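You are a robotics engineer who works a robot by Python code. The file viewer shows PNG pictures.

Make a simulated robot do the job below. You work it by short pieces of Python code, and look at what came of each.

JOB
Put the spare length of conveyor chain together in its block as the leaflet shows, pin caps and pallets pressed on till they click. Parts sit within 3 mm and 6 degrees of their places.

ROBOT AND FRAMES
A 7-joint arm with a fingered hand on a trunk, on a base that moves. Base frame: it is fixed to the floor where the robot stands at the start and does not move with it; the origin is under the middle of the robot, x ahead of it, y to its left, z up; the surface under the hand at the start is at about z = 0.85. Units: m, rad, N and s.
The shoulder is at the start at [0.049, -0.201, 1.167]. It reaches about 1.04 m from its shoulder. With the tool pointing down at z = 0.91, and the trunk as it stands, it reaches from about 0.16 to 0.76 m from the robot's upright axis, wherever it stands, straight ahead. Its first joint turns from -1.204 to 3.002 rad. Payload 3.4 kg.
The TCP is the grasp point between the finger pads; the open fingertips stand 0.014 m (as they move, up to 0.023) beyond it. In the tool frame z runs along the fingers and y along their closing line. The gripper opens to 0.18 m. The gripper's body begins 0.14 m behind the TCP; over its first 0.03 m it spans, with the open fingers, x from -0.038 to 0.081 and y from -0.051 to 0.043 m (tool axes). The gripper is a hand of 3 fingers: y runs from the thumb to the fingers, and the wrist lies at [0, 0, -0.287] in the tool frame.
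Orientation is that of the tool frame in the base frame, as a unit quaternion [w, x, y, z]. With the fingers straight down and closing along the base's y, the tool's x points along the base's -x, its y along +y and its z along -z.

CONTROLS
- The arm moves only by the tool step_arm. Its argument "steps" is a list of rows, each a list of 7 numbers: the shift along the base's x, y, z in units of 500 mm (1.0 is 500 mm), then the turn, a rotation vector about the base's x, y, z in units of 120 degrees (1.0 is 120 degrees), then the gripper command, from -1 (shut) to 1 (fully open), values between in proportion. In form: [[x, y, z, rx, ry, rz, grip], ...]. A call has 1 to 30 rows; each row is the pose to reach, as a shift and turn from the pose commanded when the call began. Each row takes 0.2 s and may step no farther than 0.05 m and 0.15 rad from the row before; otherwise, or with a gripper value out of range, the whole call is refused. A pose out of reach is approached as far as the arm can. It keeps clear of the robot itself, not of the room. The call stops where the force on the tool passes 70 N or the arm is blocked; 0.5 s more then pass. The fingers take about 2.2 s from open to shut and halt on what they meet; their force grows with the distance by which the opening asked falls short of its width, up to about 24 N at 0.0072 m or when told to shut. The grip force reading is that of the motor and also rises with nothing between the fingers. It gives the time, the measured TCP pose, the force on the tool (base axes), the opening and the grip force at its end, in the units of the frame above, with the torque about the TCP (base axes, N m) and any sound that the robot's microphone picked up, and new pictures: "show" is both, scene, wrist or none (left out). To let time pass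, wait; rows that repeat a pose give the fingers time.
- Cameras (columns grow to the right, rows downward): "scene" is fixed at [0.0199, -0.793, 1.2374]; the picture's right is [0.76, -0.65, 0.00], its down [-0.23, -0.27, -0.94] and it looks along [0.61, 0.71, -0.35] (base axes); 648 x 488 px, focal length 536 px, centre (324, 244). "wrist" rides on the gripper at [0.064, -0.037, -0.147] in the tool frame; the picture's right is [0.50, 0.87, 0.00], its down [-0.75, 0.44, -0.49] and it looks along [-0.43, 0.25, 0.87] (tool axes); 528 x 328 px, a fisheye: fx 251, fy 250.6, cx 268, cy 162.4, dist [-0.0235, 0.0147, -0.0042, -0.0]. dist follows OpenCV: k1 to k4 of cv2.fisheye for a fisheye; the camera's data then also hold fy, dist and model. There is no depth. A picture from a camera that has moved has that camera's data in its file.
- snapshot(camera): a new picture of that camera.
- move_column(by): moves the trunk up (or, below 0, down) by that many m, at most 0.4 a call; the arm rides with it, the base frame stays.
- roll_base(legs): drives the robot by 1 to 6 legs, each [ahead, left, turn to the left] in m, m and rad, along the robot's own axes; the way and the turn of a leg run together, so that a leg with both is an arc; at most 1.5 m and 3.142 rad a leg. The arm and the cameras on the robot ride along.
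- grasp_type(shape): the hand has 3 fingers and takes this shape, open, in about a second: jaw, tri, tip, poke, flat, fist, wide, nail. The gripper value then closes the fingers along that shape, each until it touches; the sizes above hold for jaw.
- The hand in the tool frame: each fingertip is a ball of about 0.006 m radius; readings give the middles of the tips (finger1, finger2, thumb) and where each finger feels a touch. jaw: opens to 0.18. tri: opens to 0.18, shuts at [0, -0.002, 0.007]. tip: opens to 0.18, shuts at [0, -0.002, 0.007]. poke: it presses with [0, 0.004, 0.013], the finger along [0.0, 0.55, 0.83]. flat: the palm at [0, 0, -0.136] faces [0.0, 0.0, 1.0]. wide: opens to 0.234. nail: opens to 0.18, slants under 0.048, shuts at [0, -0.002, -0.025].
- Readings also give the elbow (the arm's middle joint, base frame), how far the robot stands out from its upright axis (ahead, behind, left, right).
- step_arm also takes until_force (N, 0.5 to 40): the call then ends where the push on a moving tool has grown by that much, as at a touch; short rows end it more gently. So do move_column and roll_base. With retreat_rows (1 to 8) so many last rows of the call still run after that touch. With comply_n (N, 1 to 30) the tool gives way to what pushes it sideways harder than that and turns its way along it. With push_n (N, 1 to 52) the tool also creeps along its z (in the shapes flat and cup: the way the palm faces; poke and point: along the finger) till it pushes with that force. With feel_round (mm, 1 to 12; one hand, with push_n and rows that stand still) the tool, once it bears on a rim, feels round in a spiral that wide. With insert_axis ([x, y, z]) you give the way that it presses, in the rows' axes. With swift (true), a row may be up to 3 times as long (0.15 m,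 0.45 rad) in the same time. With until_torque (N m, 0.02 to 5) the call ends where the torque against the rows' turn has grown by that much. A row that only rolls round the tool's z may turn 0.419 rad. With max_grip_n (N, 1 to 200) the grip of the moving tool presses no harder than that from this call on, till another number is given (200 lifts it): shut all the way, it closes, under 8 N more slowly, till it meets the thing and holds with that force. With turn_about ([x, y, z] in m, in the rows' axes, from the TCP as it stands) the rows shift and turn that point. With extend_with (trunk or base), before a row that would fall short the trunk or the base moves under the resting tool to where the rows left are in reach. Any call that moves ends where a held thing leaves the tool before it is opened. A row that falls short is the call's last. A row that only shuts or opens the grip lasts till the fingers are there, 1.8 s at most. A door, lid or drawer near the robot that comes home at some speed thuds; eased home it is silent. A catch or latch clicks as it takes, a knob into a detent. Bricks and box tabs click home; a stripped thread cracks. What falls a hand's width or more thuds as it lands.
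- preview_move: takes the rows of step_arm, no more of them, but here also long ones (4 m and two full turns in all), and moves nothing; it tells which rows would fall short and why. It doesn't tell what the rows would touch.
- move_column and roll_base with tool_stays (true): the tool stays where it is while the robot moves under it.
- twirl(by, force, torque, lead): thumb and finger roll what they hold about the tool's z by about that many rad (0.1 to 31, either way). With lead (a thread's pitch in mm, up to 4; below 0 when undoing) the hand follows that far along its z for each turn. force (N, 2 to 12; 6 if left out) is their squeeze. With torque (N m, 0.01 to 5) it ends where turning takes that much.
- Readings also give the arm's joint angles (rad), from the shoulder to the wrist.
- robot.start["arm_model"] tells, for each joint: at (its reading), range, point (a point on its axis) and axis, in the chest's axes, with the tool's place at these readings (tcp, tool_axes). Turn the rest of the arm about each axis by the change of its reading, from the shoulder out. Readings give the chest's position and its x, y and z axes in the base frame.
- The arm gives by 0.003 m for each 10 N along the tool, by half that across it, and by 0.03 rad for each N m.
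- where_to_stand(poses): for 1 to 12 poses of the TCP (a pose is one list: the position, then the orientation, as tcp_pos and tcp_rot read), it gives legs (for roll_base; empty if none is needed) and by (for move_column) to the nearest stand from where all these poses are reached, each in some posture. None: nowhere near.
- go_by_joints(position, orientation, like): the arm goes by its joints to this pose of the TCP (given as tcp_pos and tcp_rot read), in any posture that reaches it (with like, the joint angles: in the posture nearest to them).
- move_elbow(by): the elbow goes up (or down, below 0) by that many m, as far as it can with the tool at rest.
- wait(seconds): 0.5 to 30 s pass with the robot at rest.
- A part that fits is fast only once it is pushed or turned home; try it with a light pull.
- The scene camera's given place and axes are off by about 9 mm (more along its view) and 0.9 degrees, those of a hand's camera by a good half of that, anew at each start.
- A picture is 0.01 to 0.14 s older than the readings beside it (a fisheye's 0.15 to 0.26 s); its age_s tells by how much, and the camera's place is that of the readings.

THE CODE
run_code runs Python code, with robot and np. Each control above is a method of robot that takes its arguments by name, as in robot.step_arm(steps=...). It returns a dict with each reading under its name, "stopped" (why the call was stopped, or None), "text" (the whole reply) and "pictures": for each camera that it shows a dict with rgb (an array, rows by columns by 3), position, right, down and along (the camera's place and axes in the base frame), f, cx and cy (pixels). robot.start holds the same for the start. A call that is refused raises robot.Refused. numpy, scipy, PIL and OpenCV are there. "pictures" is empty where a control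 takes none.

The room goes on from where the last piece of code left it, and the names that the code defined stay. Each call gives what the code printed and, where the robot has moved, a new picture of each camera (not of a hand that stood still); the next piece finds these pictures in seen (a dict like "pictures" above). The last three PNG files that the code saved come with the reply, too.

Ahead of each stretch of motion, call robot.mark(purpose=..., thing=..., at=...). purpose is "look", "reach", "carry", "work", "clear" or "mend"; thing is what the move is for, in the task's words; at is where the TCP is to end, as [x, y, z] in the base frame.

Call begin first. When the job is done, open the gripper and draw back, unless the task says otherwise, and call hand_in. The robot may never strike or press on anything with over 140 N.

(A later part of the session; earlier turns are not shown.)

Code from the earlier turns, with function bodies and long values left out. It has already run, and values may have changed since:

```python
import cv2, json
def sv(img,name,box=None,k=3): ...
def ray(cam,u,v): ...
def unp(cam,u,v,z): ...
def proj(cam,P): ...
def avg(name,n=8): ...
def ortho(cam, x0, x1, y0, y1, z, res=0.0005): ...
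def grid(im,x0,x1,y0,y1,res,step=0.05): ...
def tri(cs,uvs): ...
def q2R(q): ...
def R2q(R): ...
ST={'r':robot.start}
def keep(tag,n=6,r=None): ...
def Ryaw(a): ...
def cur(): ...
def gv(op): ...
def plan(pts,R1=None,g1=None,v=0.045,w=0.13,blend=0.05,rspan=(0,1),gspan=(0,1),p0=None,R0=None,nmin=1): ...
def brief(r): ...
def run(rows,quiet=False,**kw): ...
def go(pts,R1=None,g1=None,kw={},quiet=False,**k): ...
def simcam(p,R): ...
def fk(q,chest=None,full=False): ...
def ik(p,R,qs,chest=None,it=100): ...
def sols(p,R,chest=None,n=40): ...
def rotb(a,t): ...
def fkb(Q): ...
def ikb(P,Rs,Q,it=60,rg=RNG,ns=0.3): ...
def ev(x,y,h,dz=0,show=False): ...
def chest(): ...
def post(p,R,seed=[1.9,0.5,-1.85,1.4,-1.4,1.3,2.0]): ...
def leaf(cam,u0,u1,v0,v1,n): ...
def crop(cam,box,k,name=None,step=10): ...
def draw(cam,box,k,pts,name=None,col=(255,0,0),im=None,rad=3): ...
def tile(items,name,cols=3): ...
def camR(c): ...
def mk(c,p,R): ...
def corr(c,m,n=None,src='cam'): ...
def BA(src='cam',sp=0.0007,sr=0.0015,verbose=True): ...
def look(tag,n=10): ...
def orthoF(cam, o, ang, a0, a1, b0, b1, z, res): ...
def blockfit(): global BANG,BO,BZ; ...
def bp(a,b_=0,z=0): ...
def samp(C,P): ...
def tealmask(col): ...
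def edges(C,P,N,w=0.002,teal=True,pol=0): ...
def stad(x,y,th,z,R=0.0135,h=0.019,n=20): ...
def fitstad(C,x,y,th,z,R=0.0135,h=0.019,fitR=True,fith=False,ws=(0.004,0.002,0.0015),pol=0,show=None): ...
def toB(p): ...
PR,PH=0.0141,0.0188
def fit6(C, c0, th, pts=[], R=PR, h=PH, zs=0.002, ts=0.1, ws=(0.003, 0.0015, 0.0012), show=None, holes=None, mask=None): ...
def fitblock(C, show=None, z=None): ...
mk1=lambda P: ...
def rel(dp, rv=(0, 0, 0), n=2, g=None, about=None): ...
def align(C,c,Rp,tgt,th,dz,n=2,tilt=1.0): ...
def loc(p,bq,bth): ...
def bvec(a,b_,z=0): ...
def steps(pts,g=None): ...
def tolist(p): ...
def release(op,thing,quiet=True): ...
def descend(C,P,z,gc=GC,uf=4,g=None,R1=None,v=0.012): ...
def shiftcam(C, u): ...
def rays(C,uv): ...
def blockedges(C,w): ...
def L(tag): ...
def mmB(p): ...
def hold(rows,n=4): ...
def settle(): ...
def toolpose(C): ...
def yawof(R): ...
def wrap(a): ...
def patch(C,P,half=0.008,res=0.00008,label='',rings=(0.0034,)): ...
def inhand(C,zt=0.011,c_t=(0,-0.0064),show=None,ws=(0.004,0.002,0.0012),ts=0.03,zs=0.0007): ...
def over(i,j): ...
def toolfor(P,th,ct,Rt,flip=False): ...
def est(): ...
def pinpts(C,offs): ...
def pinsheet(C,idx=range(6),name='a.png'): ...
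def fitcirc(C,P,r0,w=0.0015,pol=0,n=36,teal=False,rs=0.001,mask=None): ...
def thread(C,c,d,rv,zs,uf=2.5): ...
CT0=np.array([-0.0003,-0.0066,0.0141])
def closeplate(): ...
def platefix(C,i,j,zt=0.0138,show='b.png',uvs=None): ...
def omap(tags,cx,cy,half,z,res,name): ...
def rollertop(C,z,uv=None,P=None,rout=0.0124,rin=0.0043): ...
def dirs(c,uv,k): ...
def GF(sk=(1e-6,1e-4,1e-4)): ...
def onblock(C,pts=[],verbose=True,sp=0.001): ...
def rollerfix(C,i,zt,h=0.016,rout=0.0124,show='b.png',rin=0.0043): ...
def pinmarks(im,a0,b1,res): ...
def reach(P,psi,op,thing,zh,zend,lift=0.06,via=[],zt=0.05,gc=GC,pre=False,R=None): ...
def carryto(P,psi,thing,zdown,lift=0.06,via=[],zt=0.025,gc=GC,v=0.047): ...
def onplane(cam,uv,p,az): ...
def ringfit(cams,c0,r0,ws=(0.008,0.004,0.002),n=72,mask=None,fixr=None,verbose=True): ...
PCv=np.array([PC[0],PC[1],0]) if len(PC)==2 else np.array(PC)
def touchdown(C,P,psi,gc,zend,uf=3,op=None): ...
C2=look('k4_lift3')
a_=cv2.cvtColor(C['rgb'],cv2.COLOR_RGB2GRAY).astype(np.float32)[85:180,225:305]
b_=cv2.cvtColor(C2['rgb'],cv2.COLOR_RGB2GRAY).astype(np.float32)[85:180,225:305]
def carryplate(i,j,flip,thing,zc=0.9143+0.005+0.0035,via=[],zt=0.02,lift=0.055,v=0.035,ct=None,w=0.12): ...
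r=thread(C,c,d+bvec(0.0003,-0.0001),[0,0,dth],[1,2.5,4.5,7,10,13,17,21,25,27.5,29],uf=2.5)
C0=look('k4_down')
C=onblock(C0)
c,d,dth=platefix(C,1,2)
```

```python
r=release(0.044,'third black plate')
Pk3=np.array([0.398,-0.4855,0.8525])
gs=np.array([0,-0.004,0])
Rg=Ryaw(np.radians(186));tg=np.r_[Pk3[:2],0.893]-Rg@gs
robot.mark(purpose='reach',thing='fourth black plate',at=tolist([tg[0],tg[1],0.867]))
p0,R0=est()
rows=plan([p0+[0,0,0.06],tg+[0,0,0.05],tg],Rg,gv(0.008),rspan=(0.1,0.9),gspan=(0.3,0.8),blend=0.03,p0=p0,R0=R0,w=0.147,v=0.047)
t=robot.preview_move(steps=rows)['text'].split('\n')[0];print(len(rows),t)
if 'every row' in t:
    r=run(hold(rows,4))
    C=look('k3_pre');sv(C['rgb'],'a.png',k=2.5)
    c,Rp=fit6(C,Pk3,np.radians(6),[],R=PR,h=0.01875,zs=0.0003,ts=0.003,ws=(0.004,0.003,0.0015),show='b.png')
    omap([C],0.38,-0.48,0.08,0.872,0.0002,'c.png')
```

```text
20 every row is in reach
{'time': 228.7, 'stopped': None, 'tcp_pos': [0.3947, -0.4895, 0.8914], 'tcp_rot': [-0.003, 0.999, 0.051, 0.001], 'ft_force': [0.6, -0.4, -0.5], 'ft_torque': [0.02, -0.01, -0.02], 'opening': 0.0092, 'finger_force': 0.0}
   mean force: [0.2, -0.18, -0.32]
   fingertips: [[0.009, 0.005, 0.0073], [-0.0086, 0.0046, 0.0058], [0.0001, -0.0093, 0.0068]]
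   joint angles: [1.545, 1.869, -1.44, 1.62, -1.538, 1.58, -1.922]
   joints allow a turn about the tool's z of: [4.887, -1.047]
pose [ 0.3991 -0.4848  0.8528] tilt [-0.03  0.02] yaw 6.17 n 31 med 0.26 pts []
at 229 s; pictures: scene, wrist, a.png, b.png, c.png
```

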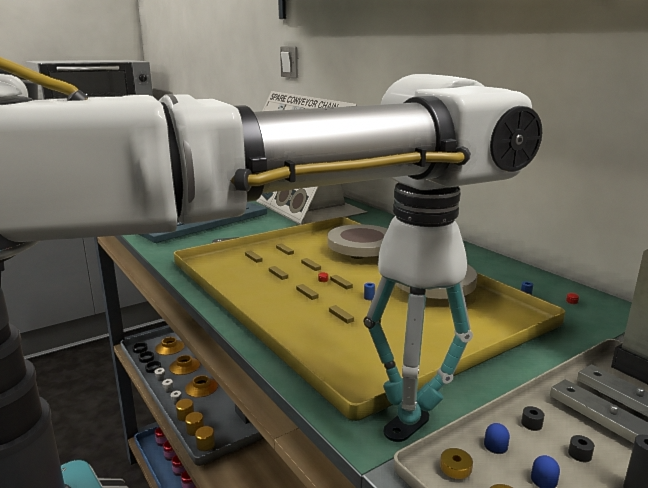

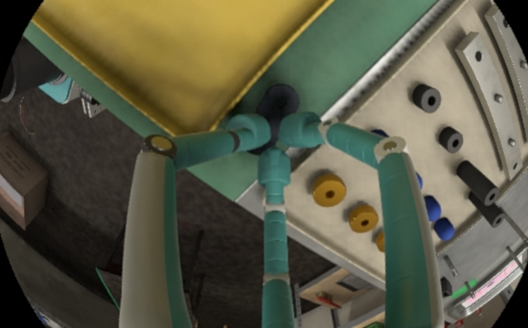

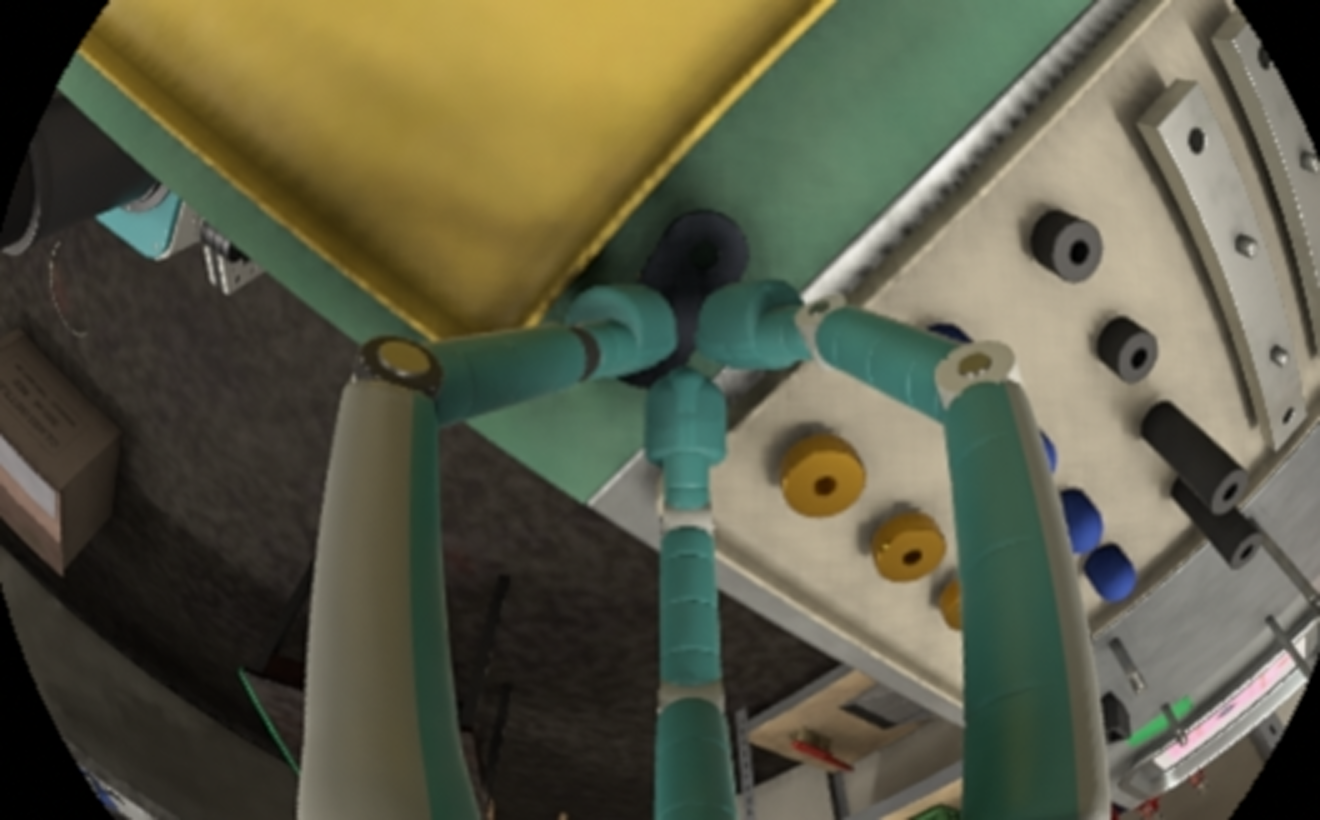

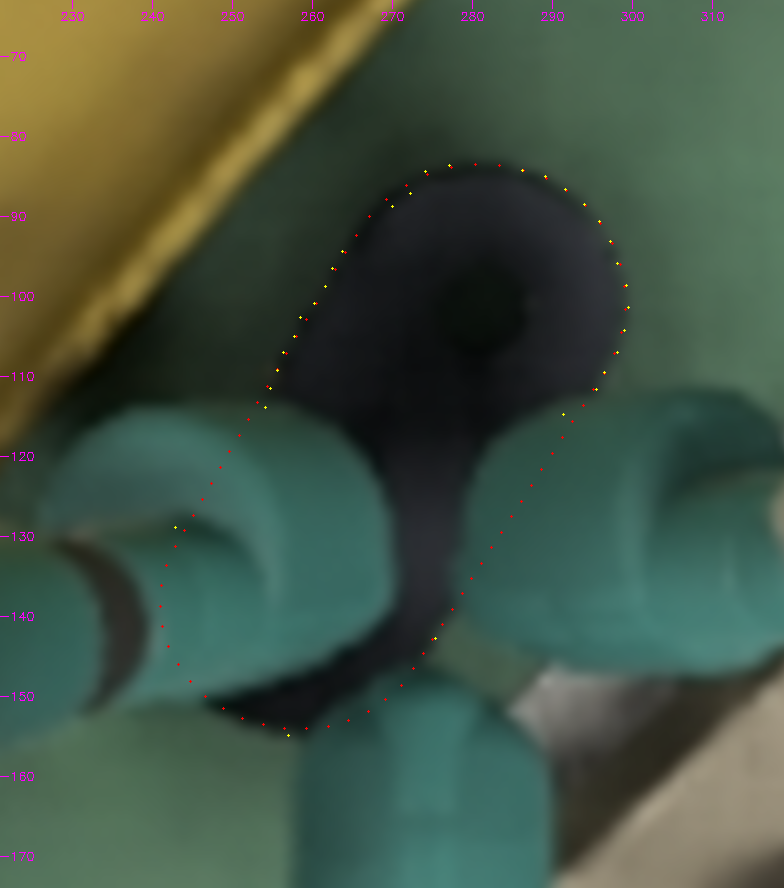

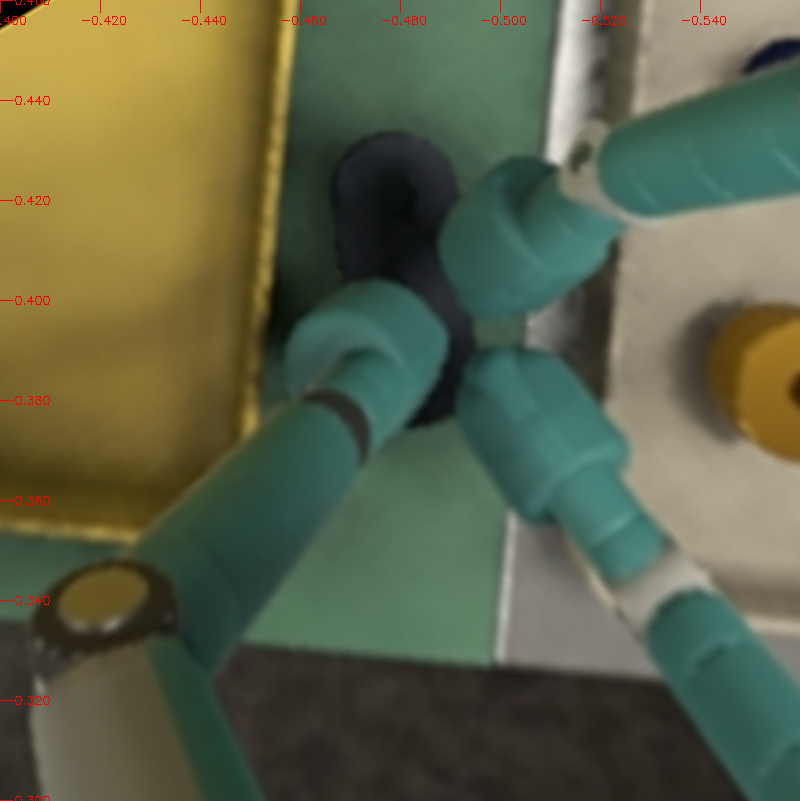

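```python
r=touchdown(C,c,np.radians(186),gs,0.863,uf=2.5)
if r['stopped'] and 0.864<r['tcp_pos'][2]<0.8705:
    robot.mark(purpose='work',thing='slide the fourth black plate out of the gap',at=[0.345,-0.483,0.867])
    dd=np.array([-0.055,0.0058,0])
    r=run(steps([dd*f for f in (0,0.06,0.2,0.36,0.52,0.68,0.84,0.95,1,1)]),push_n=3)
    C=look('k3_slid');sv(C['rgb'],'a.png',k=2.5)
    omap([C],0.36,-0.48,0.07,0.852,0.0002,'c.png')
```

```text
lateral mm [2.4  0.95 0.  ] turn [-0.06 -0.08  0.1 ] z 0.892442020026813
{'time': 230.6, 'stopped': "stopped in row 6: the force on the tool changed by as much as was asked; the commanded pose now lies on the row's line, as far along as the tool got", 'tcp_pos': [0.3994, -0.489, 0.8686], 'tcp_rot': [-0.001, 0.999, 0.054, 0.001], 'ft_force': [0.0, 0.0, 1.4], 'ft_torque': [0.0, 0.03, -0.02], 'opening': 0.0073, 'finger_force': 0.0}
   fingertips: [[0.009, 0.005, 0.0073], [-0.0086, 0.0046, 0.0058], [0.0001, -0.0093, 0.0068]]
   touch: [[0.0085, 0.0052, 0.0148], [-0.0096, 0.0049, 0.0152], -]
   joint angles: [1.588, 1.854, -1.539, 1.609, -1.555, 1.524, -1.925]
   joints allow a turn about the tool's z of: [4.887, -1.047]
   stopped in row 6: the force on the tool changed by as much as was asked; the commanded pose now lies on the row's line, as far along as the tool got
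{'time': 232.8, 'stopped': None, 'tcp_pos': [0.3451, -0.4835, 0.8678], 'tcp_rot': [0.0, 0.999, 0.054, 0.002], 'ft_force': [-0.2, -0.6, 3.2], 'ft_torque': [-0.01, -0.03, 0.0], 'opening': 0.0074, 'finger_force': 0.1}
   fingertips: [[0.009, 0.005, 0.0073], [-0.0086, 0.0046, 0.0058], [0.0001, -0.0093, 0.0068]]
   touch: [[0.0098, 0.0023, 0.0135], -, -]
   joint angles: [1.559, 1.997, -1.538, 1.728, -1.541, 1.496, -1.95]
   joints allow a turn about the tool's z of: [4.887, -1.047]
at 233 s; pictures: scene, wrist, a.png, c.png
```

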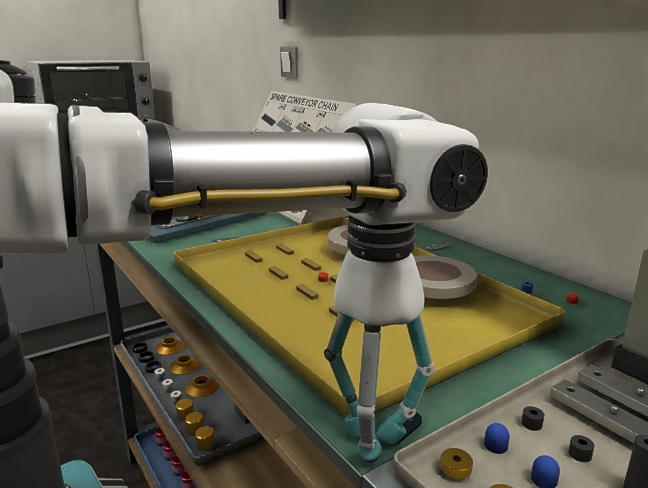

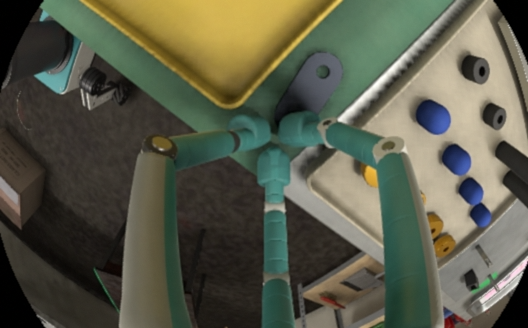

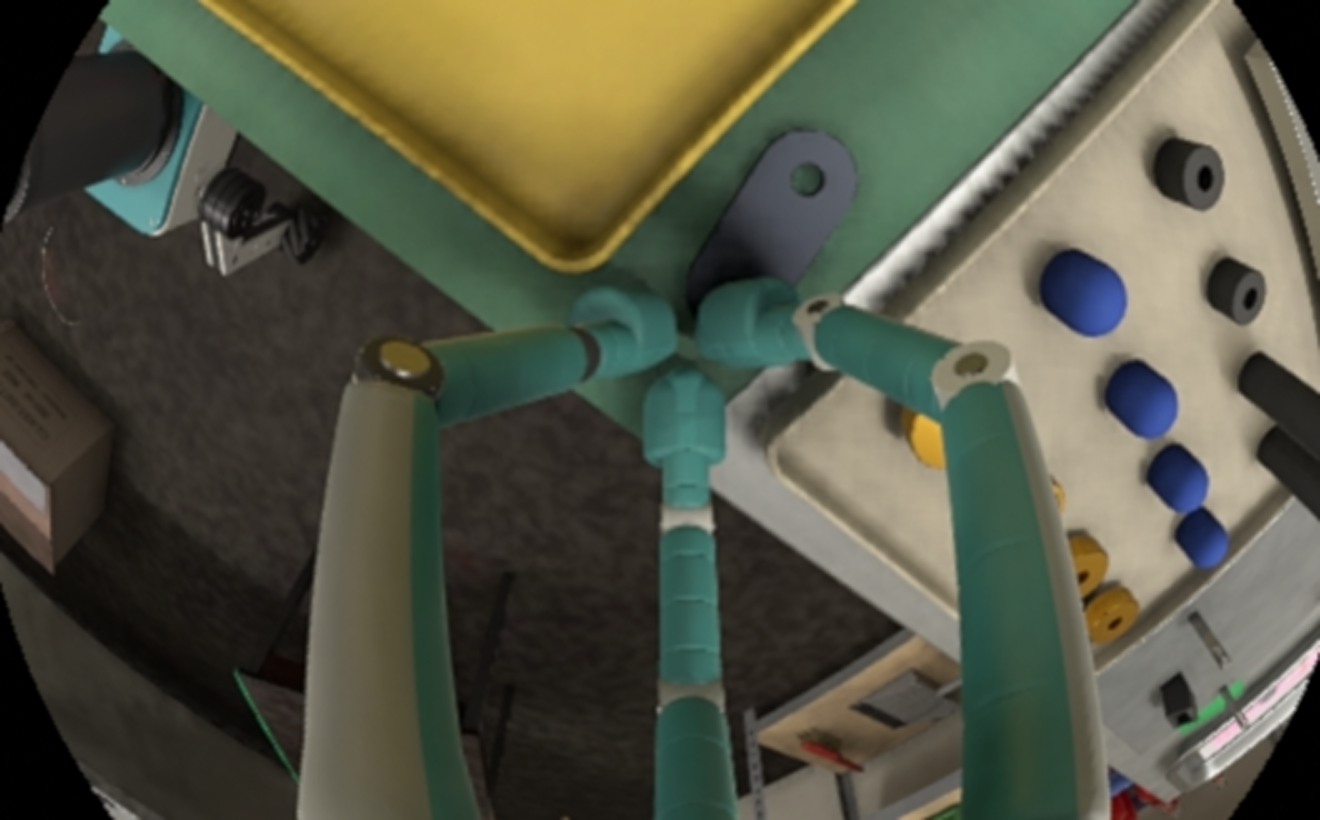

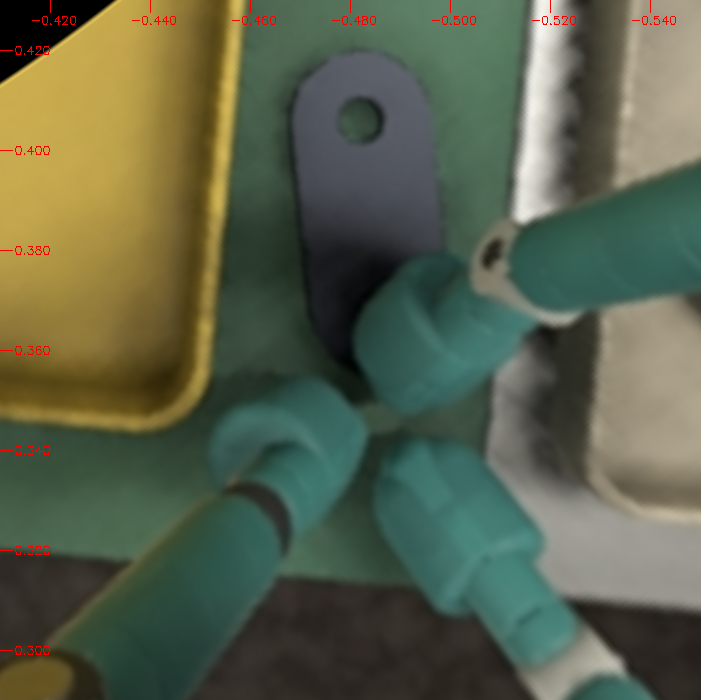

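```python
c,Rp=fit6(C,np.array([0.3875,-0.484,0.8525]),np.radians(5.5),[],R=PR,h=0.01875,zs=0.0003,ts=0.003,ws=(0.004,0.003,0.0015),show='b.png')
print(toolpose(C)[0],cur()[0])
omap(['k3_slid','k3_pre','R4_pre'],0.385,-0.485,0.06,0.869,0.0002,'a.png')
```

```text
pose [ 0.3866 -0.4845  0.852 ] tilt [0.04 0.01] yaw 6.67 n 45 med 0.17 pts []
[ 0.3473 -0.4842  0.8691] [ 0.3451 -0.4835  0.8678]
at 233 s; pictures: b.png, a.png
```

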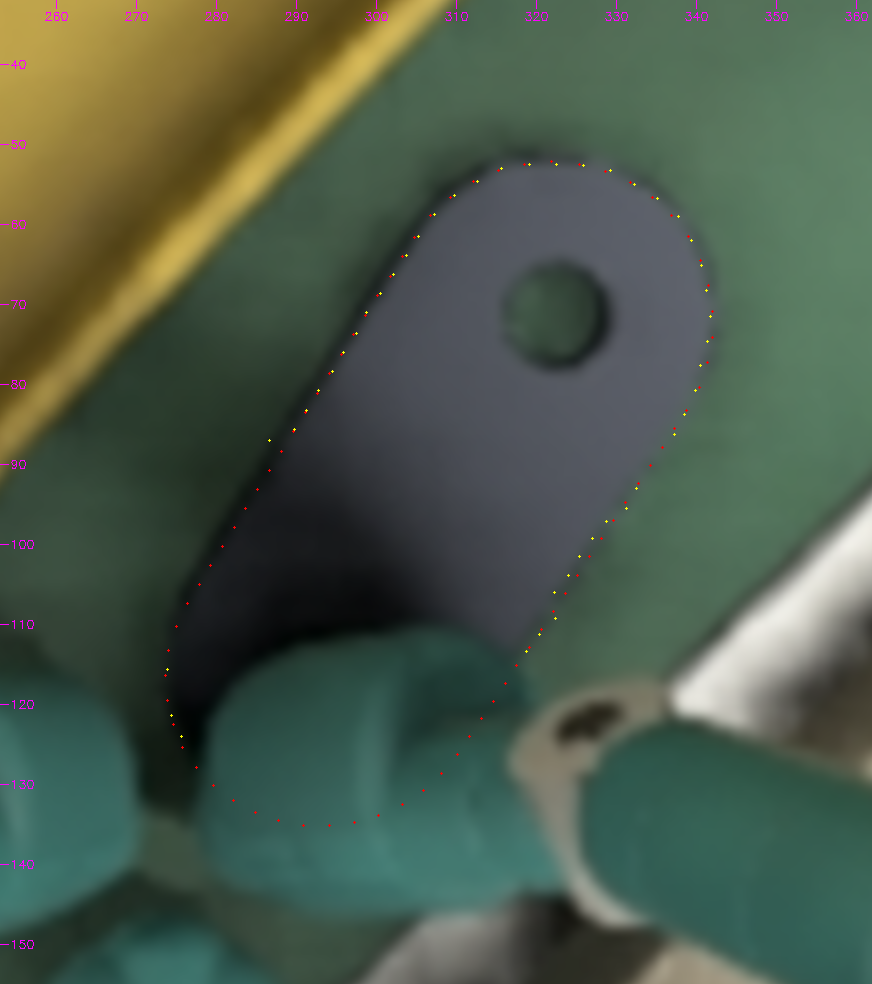

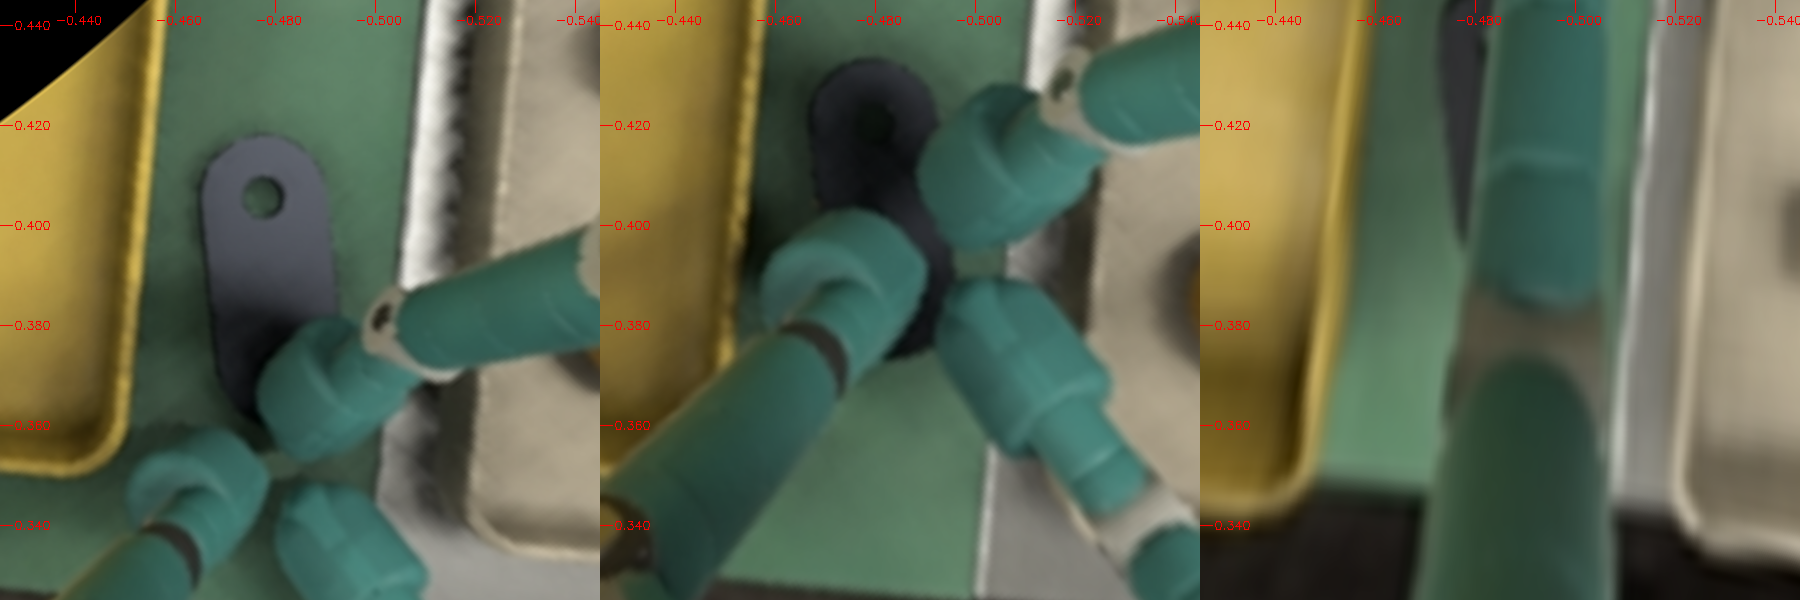

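```python
robot.mark(purpose='mend',thing='push the fourth black plate out of the gap',at=[0.381,-0.491,0.866])
p0,R0=est();print(p0)
tg=np.array([0.4275,-0.494,0.876])
rows=plan([p0+[0,0,0.016],tg+[0,0,0.008],tg],Ryaw(np.pi),gv(0.011),blend=0.012,p0=p0,R0=R0,v=0.025)
r=run(hold(rows,3))
C=look('k3_behind');p,R=toolpose(C);print(p)
c,Rp=fit6(C,c,np.radians(6.7),[],R=PR,h=0.01875,zs=0.0003,ts=0.003,ws=(0.004,0.003,0.0015),show='b.png')
tips=p+np.array(r['fingertips'])@R.T;Hc=c+Rp[:,0]*0.01875;print('tips from rear hole',((tips-Hc)[:,:2]*1e3).round(1),np.linalg.norm((tips-Hc)[:,:2],axis=1))
```

```text
[ 0.3465 -0.484   0.8686]
{'time': 234.9, 'stopped': None, 'tcp_pos': [0.4251, -0.4926, 0.874], 'tcp_rot': [-0.001, 1.0, 0.0, -0.002], 'ft_force': [-0.3, 0.3, 0.7], 'ft_torque': [0.03, 0.04, 0.01], 'opening': 0.0091, 'finger_force': 0.1}
   mean force: [0.1, -0.28, 0.17]
   fingertips: [[0.0101, 0.0049, 0.0075], [-0.0086, 0.0046, 0.0058], [0.0002, -0.0109, 0.0065]]
   joint angles: [1.511, 1.785, -1.461, 1.545, -1.543, 1.531, -1.812]
   joints allow a turn about the tool's z of: [4.712, -1.047]
[ 0.4255 -0.4931  0.8757]
pose [ 0.3844 -0.4841  0.852 ] tilt [-0.01  0.01] yaw 6.34 n 36 med 0.18 pts []
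tips from rear hole [[ 32.5 -16. ]
 [ 13.8 -15.7]
 [ 22.6  -0.2]] [0.0362 0.0209 0.0226]
at 235 s; pictures: scene, wrist, b.png
```

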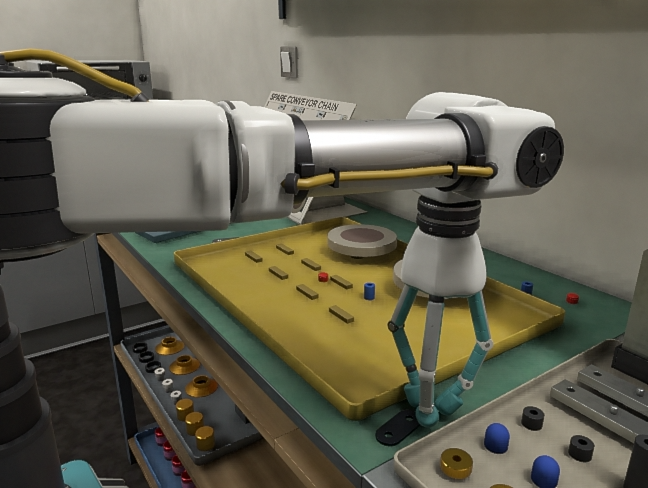

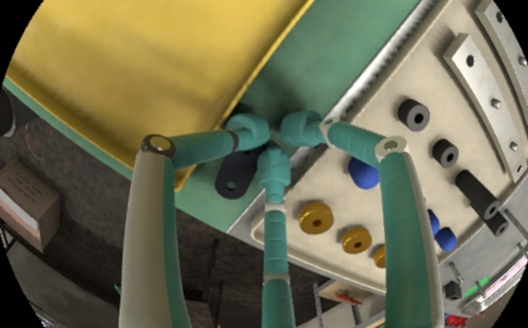

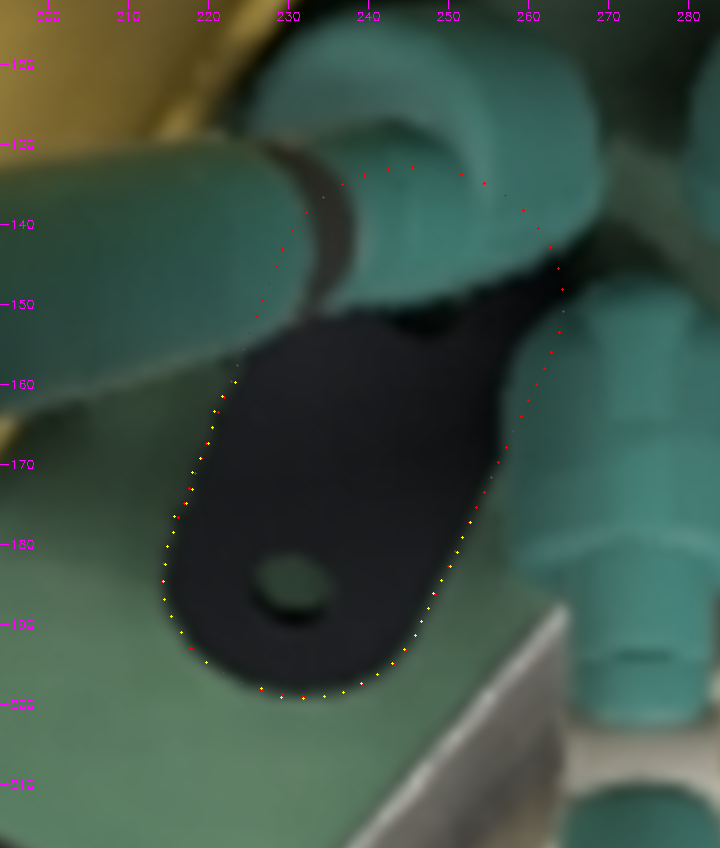

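```python
dz=-0.0088
pts=[[0.0008,0,-0.004],[0.0008,0,dz]]+[[0.0008-0.046*f,0.0024*f,dz] for f in np.linspace(0.1,1,10)]
r=run(hold(steps(pts),2),until_force=5)
C=look('k3_pushed');p,R=toolpose(C);print(p);sv(C['rgb'],'a.png',k=2.5)
omap([C],0.35,-0.485,0.06,0.852,0.00015,'c.png')
```

```text
{'time': 237.9, 'stopped': None, 'tcp_pos': [0.3817, -0.4908, 0.8661], 'tcp_rot': [-0.001, 1.0, 0.0, -0.002], 'ft_force': [-0.2, 0.2, 0.6], 'ft_torque': [-0.02, 0.01, 0.01], 'opening': 0.0098, 'finger_force': 0.2}
   mean force: [0.25, -0.08, 0.05]
   fingertips: [[0.0101, 0.0049, 0.0075], [-0.0086, 0.0046, 0.0058], [0.0001, -0.0122, 0.0078]]
   touch: [-, -, [-0.0046, -0.0107, 0.0121]]
   joint angles: [1.55, 1.895, -1.532, 1.637, -1.546, 1.499, -1.831]
   joints allow a turn about the tool's z of: [4.712, -1.047]
[ 0.3822 -0.4931  0.8661]
at 238 s; pictures: scene, wrist, a.png, c.png
```

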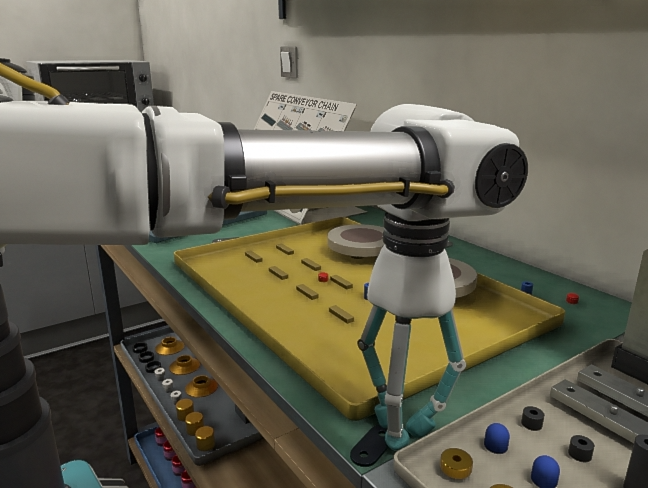

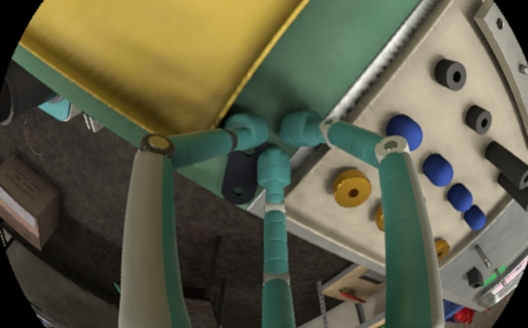

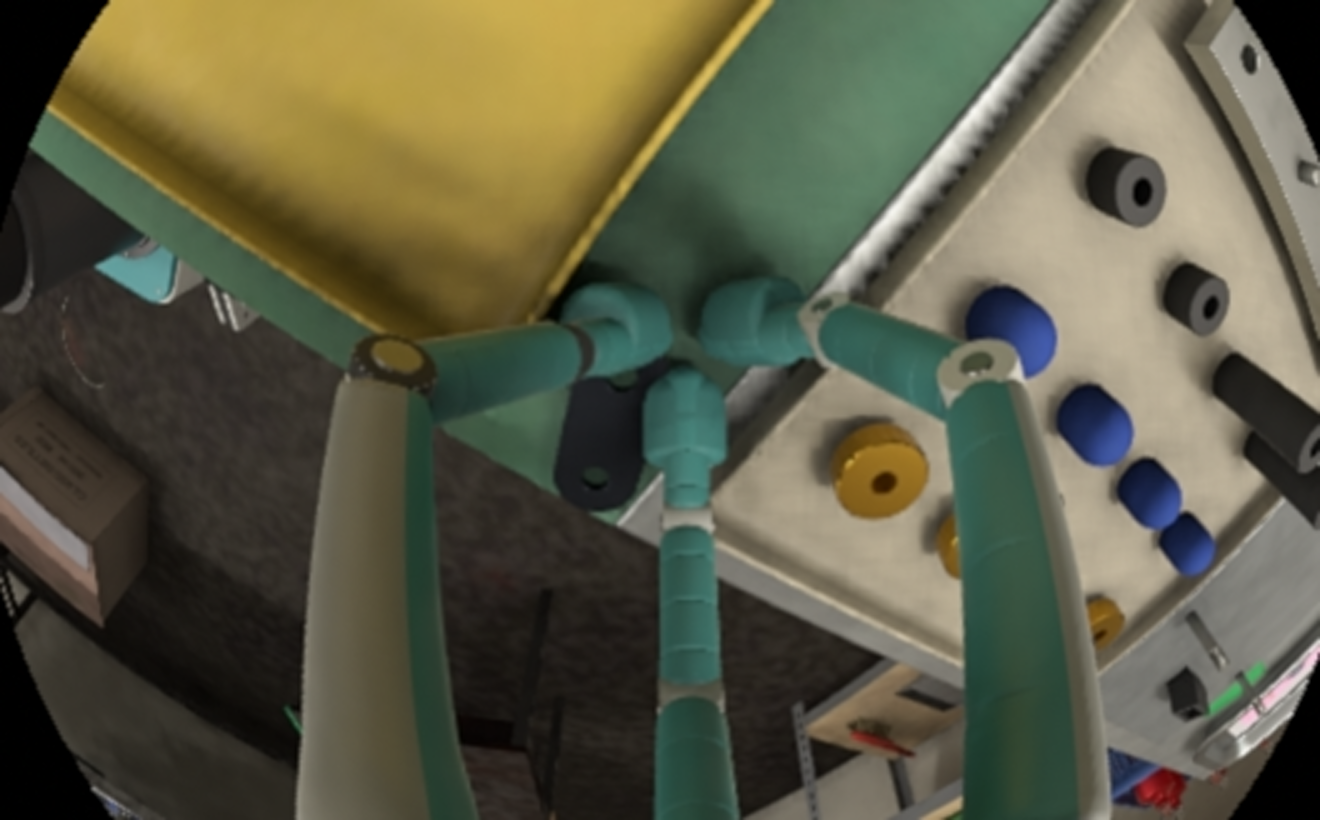

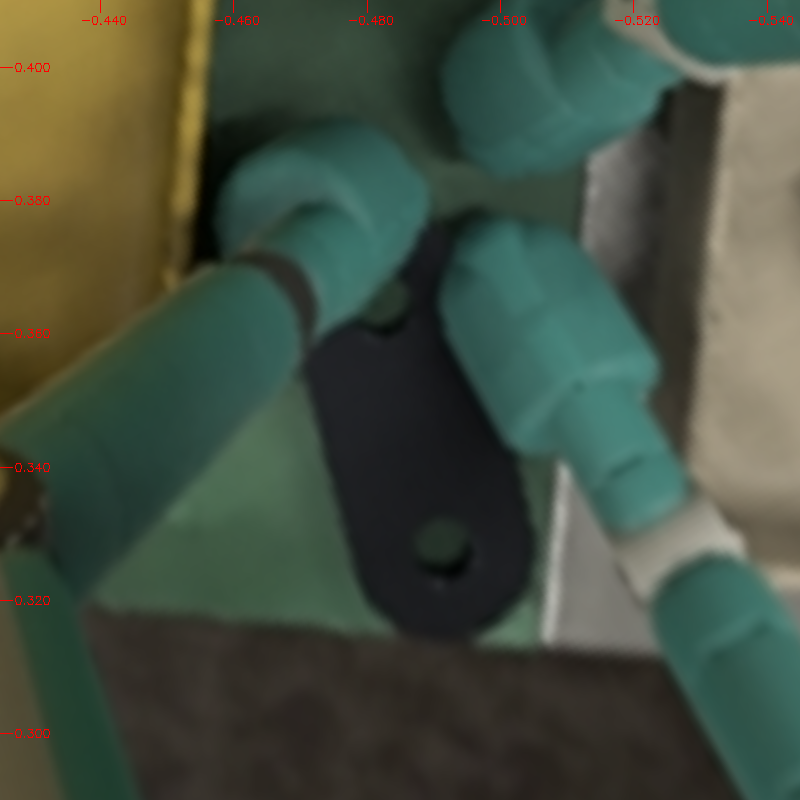

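```python
c,Rp=fit6(C,np.array([0.346,-0.487,0.8523]),np.radians(14.5),[],R=PR,h=0.01875,zs=0.0003,ts=0.003,ws=(0.003,0.002,0.0015))
psi=np.pi+np.arctan2(Rp[1,0],Rp[0,0]);Rg=Ryaw(psi);tg=np.r_[c[:2],0.882]-Rg@PCv
robot.mark(purpose='reach',thing='fourth black plate',at=tolist([tg[0],tg[1],0.865]))
p0,R0=est()
rows=plan([p0+[0.002,0,0.022],tg+[0,0,0.006],tg],Rg,gv(0.047),rspan=(0.25,1),gspan=(0.35,0.9),blend=0.012,p0=p0,R0=R0,v=0.018,w=0.1)
r=run(hold(rows,4))
C=look('k3_pre2')
c,Rp=fit6(C,c,psi-np.pi,[],R=PR,h=0.01875,zs=0.0003,ts=0.003,ws=(0.003,0.002,0.0015),show='b.png')
omap([C],0.35,-0.485,0.06,0.852,0.00015,'c.png')
```

```text
pose [ 0.3461 -0.487   0.8522] tilt [-0.02 -0.01] yaw 14.66 n 31 med 0.17 pts []
{'time': 239.8, 'stopped': None, 'tcp_pos': [0.3463, -0.4928, 0.882], 'tcp_rot': [-0.003, 0.992, 0.126, 0.002], 'ft_force': [-0.1, 0.0, -0.1], 'ft_torque': [0.01, -0.06, -0.02], 'opening': 0.0464, 'finger_force': 0.0}
   mean force: [-0.15, 0.31, 0.29]
   fingertips: [[0.027, 0.015, 0.0073], [-0.0265, 0.0151, 0.006], [-0.0004, -0.0299, 0.0069]]
   joint angles: [1.56, 1.993, -1.501, 1.698, -1.532, 1.534, -2.121]
   joints allow a turn about the tool's z of: [5.061, -0.873]
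pose [ 0.347  -0.4851  0.8542] tilt [-0.06 -0.02] yaw 15.93 n 55 med 0.21 pts []
at 240 s; pictures: scene, wrist, b.png, c.png
```

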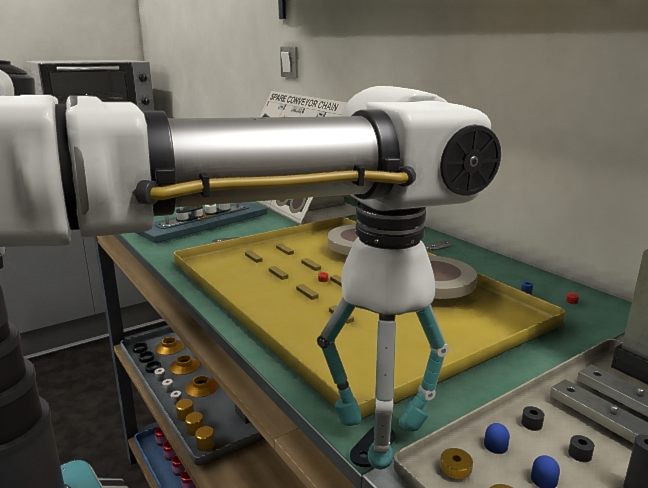

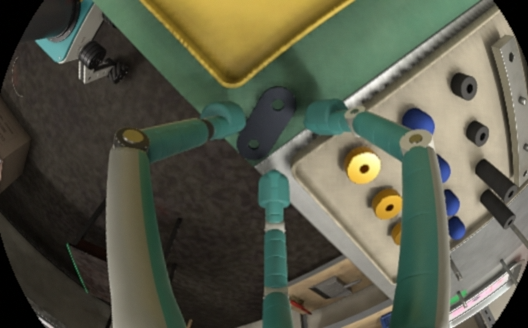

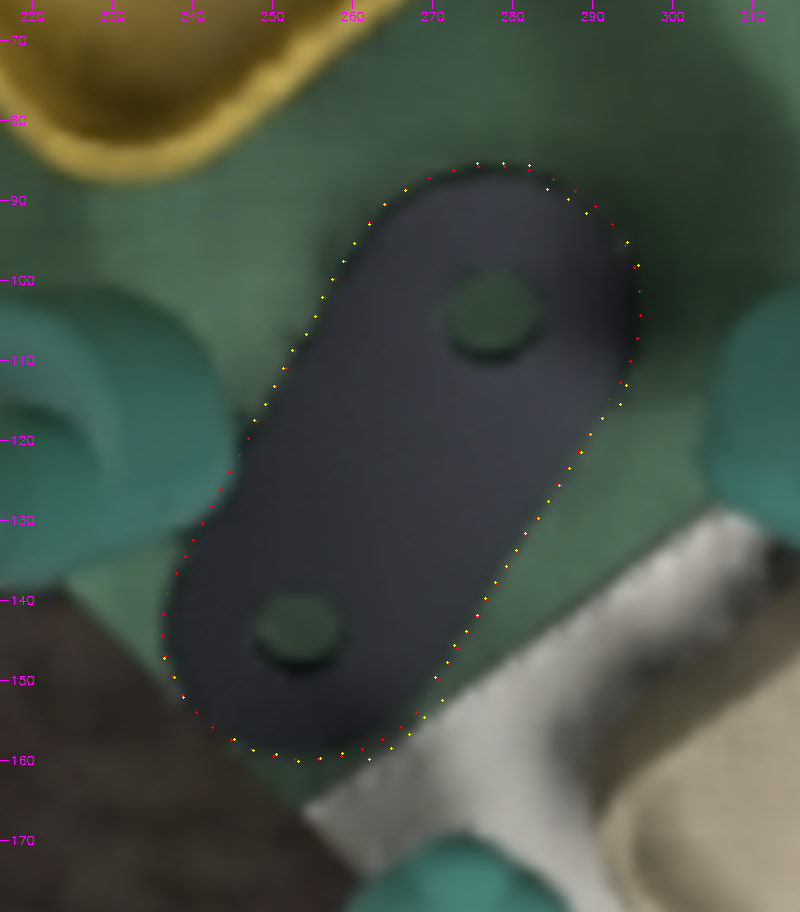

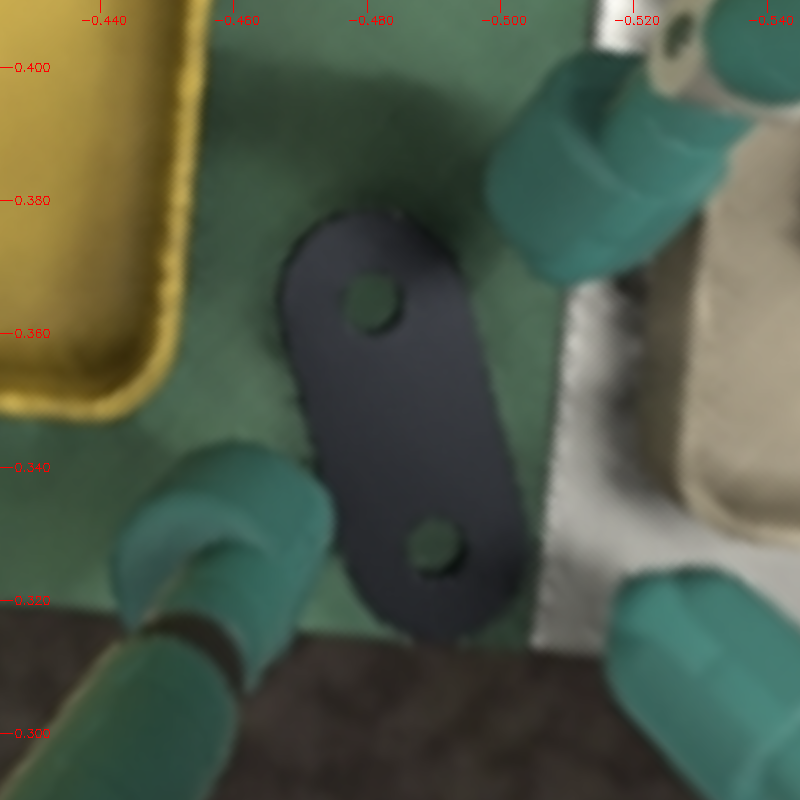

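```python
c=np.array([0.3465,-0.4855,0.8525])
r=touchdown(C,c,np.radians(195),PCv,0.861,uf=2.5)
if r['stopped'] and r['tcp_pos'][2]<0.8675:
    r=closeplate()
    C=look('k3_grip');sv(C['rgb'],'a.png',box=(200,70,350,200),k=6)
```

```text
lateral mm [0.43 0.78 0.  ] turn [-0.18  0.23  0.53] z 0.8838216145585729
{'time': 241.5, 'stopped': "stopped in row 5: the force on the tool changed by as much as was asked; the commanded pose now lies on the row's line, as far along as the tool got", 'tcp_pos': [0.3471, -0.492, 0.8643], 'tcp_rot': [0.001, 0.992, 0.13, -0.001], 'ft_force': [0.1, 0.1, -0.3], 'ft_torque': [-0.01, 0.02, 0.03], 'opening': 0.0471, 'finger_force': 0.1}
   fingertips: [[0.027, 0.015, 0.0073], [-0.0265, 0.0151, 0.006], [-0.0004, -0.0299, 0.0069]]
   joint angles: [1.539, 1.986, -1.534, 1.7, -1.539, 1.485, -2.121]
   joints allow a turn about the tool's z of: [5.061, -0.873]
   stopped in row 5: the force on the tool changed by as much as was asked; the commanded pose now lies on the row's line, as far along as the tool got
{'time': 243.4, 'stopped': None, 'tcp_pos': [0.3481, -0.4926, 0.8655], 'tcp_rot': [0.0, 0.992, 0.13, -0.001], 'ft_force': [0.4, -0.6, 3.2], 'ft_torque': [0.08, 0.03, -0.03], 'opening': 0.0309, 'finger_force': 5.8}
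   mean force: [-0.1, 0.12, 3.35]
   fingertips: [[0.0147, 0.0109, 0.0057], [-0.0147, 0.0108, 0.0057], [-0.0004, -0.0193, 0.0063]]
   touch: [[0.0164, 0.007, 0.0128], [-0.0153, 0.0067, 0.0134], [-0.0003, -0.02, 0.0116]]
   joint angles: [1.538, 1.984, -1.532, 1.696, -1.536, 1.485, -2.122]
   joints allow a turn about the tool's z of: [5.061, -0.873]
at 243 s; pictures: scene, wrist, a.png
```

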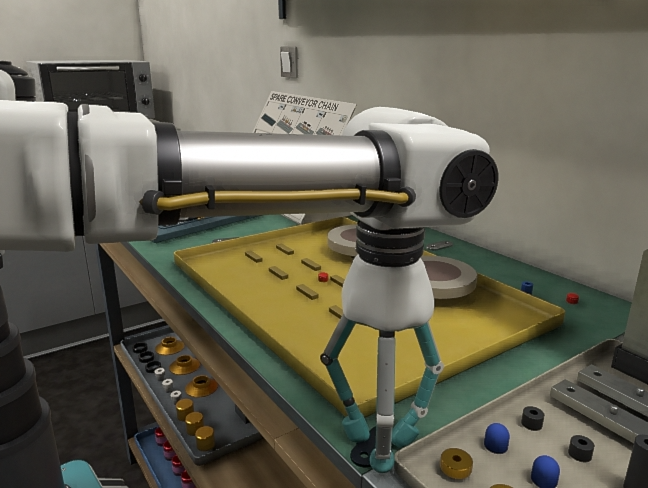

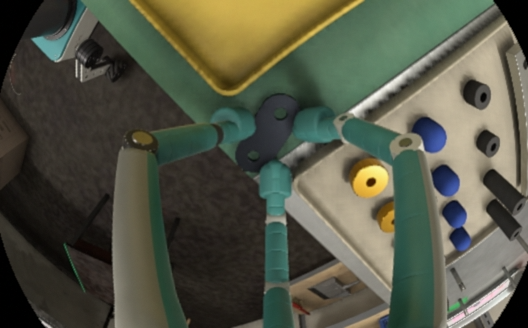

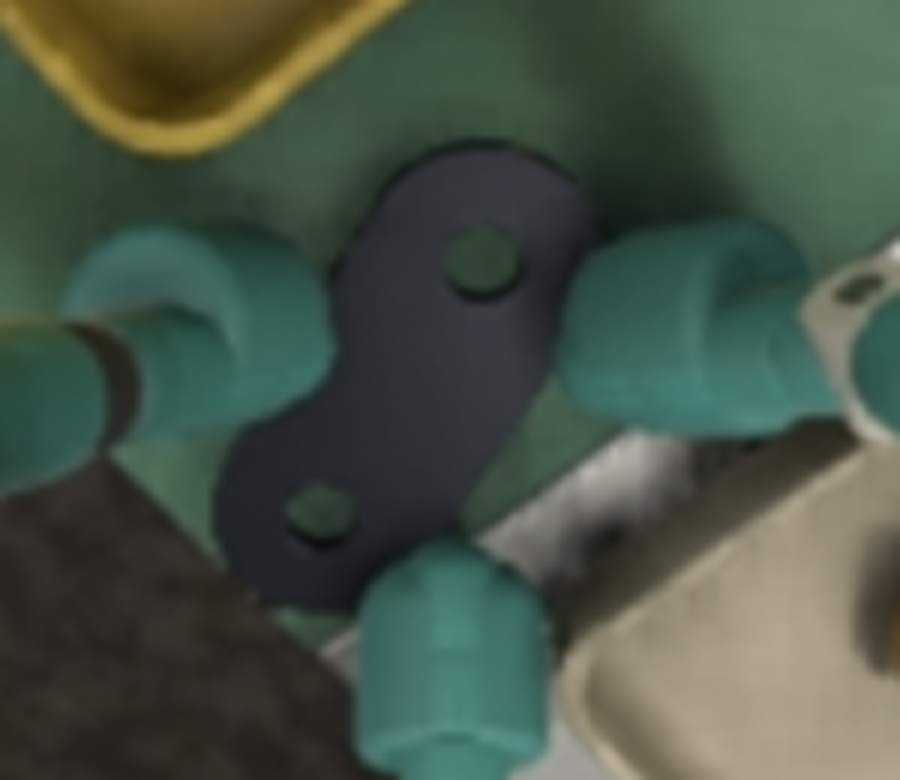

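```python
robot.mark(purpose='carry',thing='fourth black plate onto pins 4 and 5',at=[0.606,0.283,0.908])
r=run(hold(steps([[0,0,0.002],[0,0,0.005],[0,0,0.010]]),3))
C=look('k3_lift');tile([(L(t),(225,85,325,185),6) for t in ['k1_hover','k4_lift3','k3_lift']],'b.png',3)
ct,Rt,c,Rp=inhand(C,zt=0.0135,zs=0.0015)
```

```text
{'time': 244.7, 'stopped': None, 'tcp_pos': [0.3479, -0.4918, 0.8733], 'tcp_rot': [0.001, 0.991, 0.13, -0.001], 'ft_force': [-0.2, 0.6, -0.8], 'ft_torque': [0.01, 0.0, 0.0], 'opening': 0.0274, 'finger_force': 6.3}
   mean force: [-0.47, 0.12, -0.27]
   fingertips: [[0.012, 0.0103, 0.0056], [-0.0119, 0.0099, 0.0061], [0.0, -0.0199, 0.0069]]
   touch: [[0.0136, 0.0067, 0.0115], [-0.013, 0.0069, 0.0131], [0.0005, -0.021, 0.0134]]
   joint angles: [1.536, 1.988, -1.508, 1.702, -1.534, 1.506, -2.119]
   joints allow a turn about the tool's z of: [5.061, -0.873]
pose [ 0.3468 -0.4856  0.8617] tilt [ 0.6 -1. ] yaw 15.07 n 36 med 0.14 pts []
in hand [-0.29 -7.   12.92] yaw -0.05
at 245 s; pictures: scene, wrist, b.png
```

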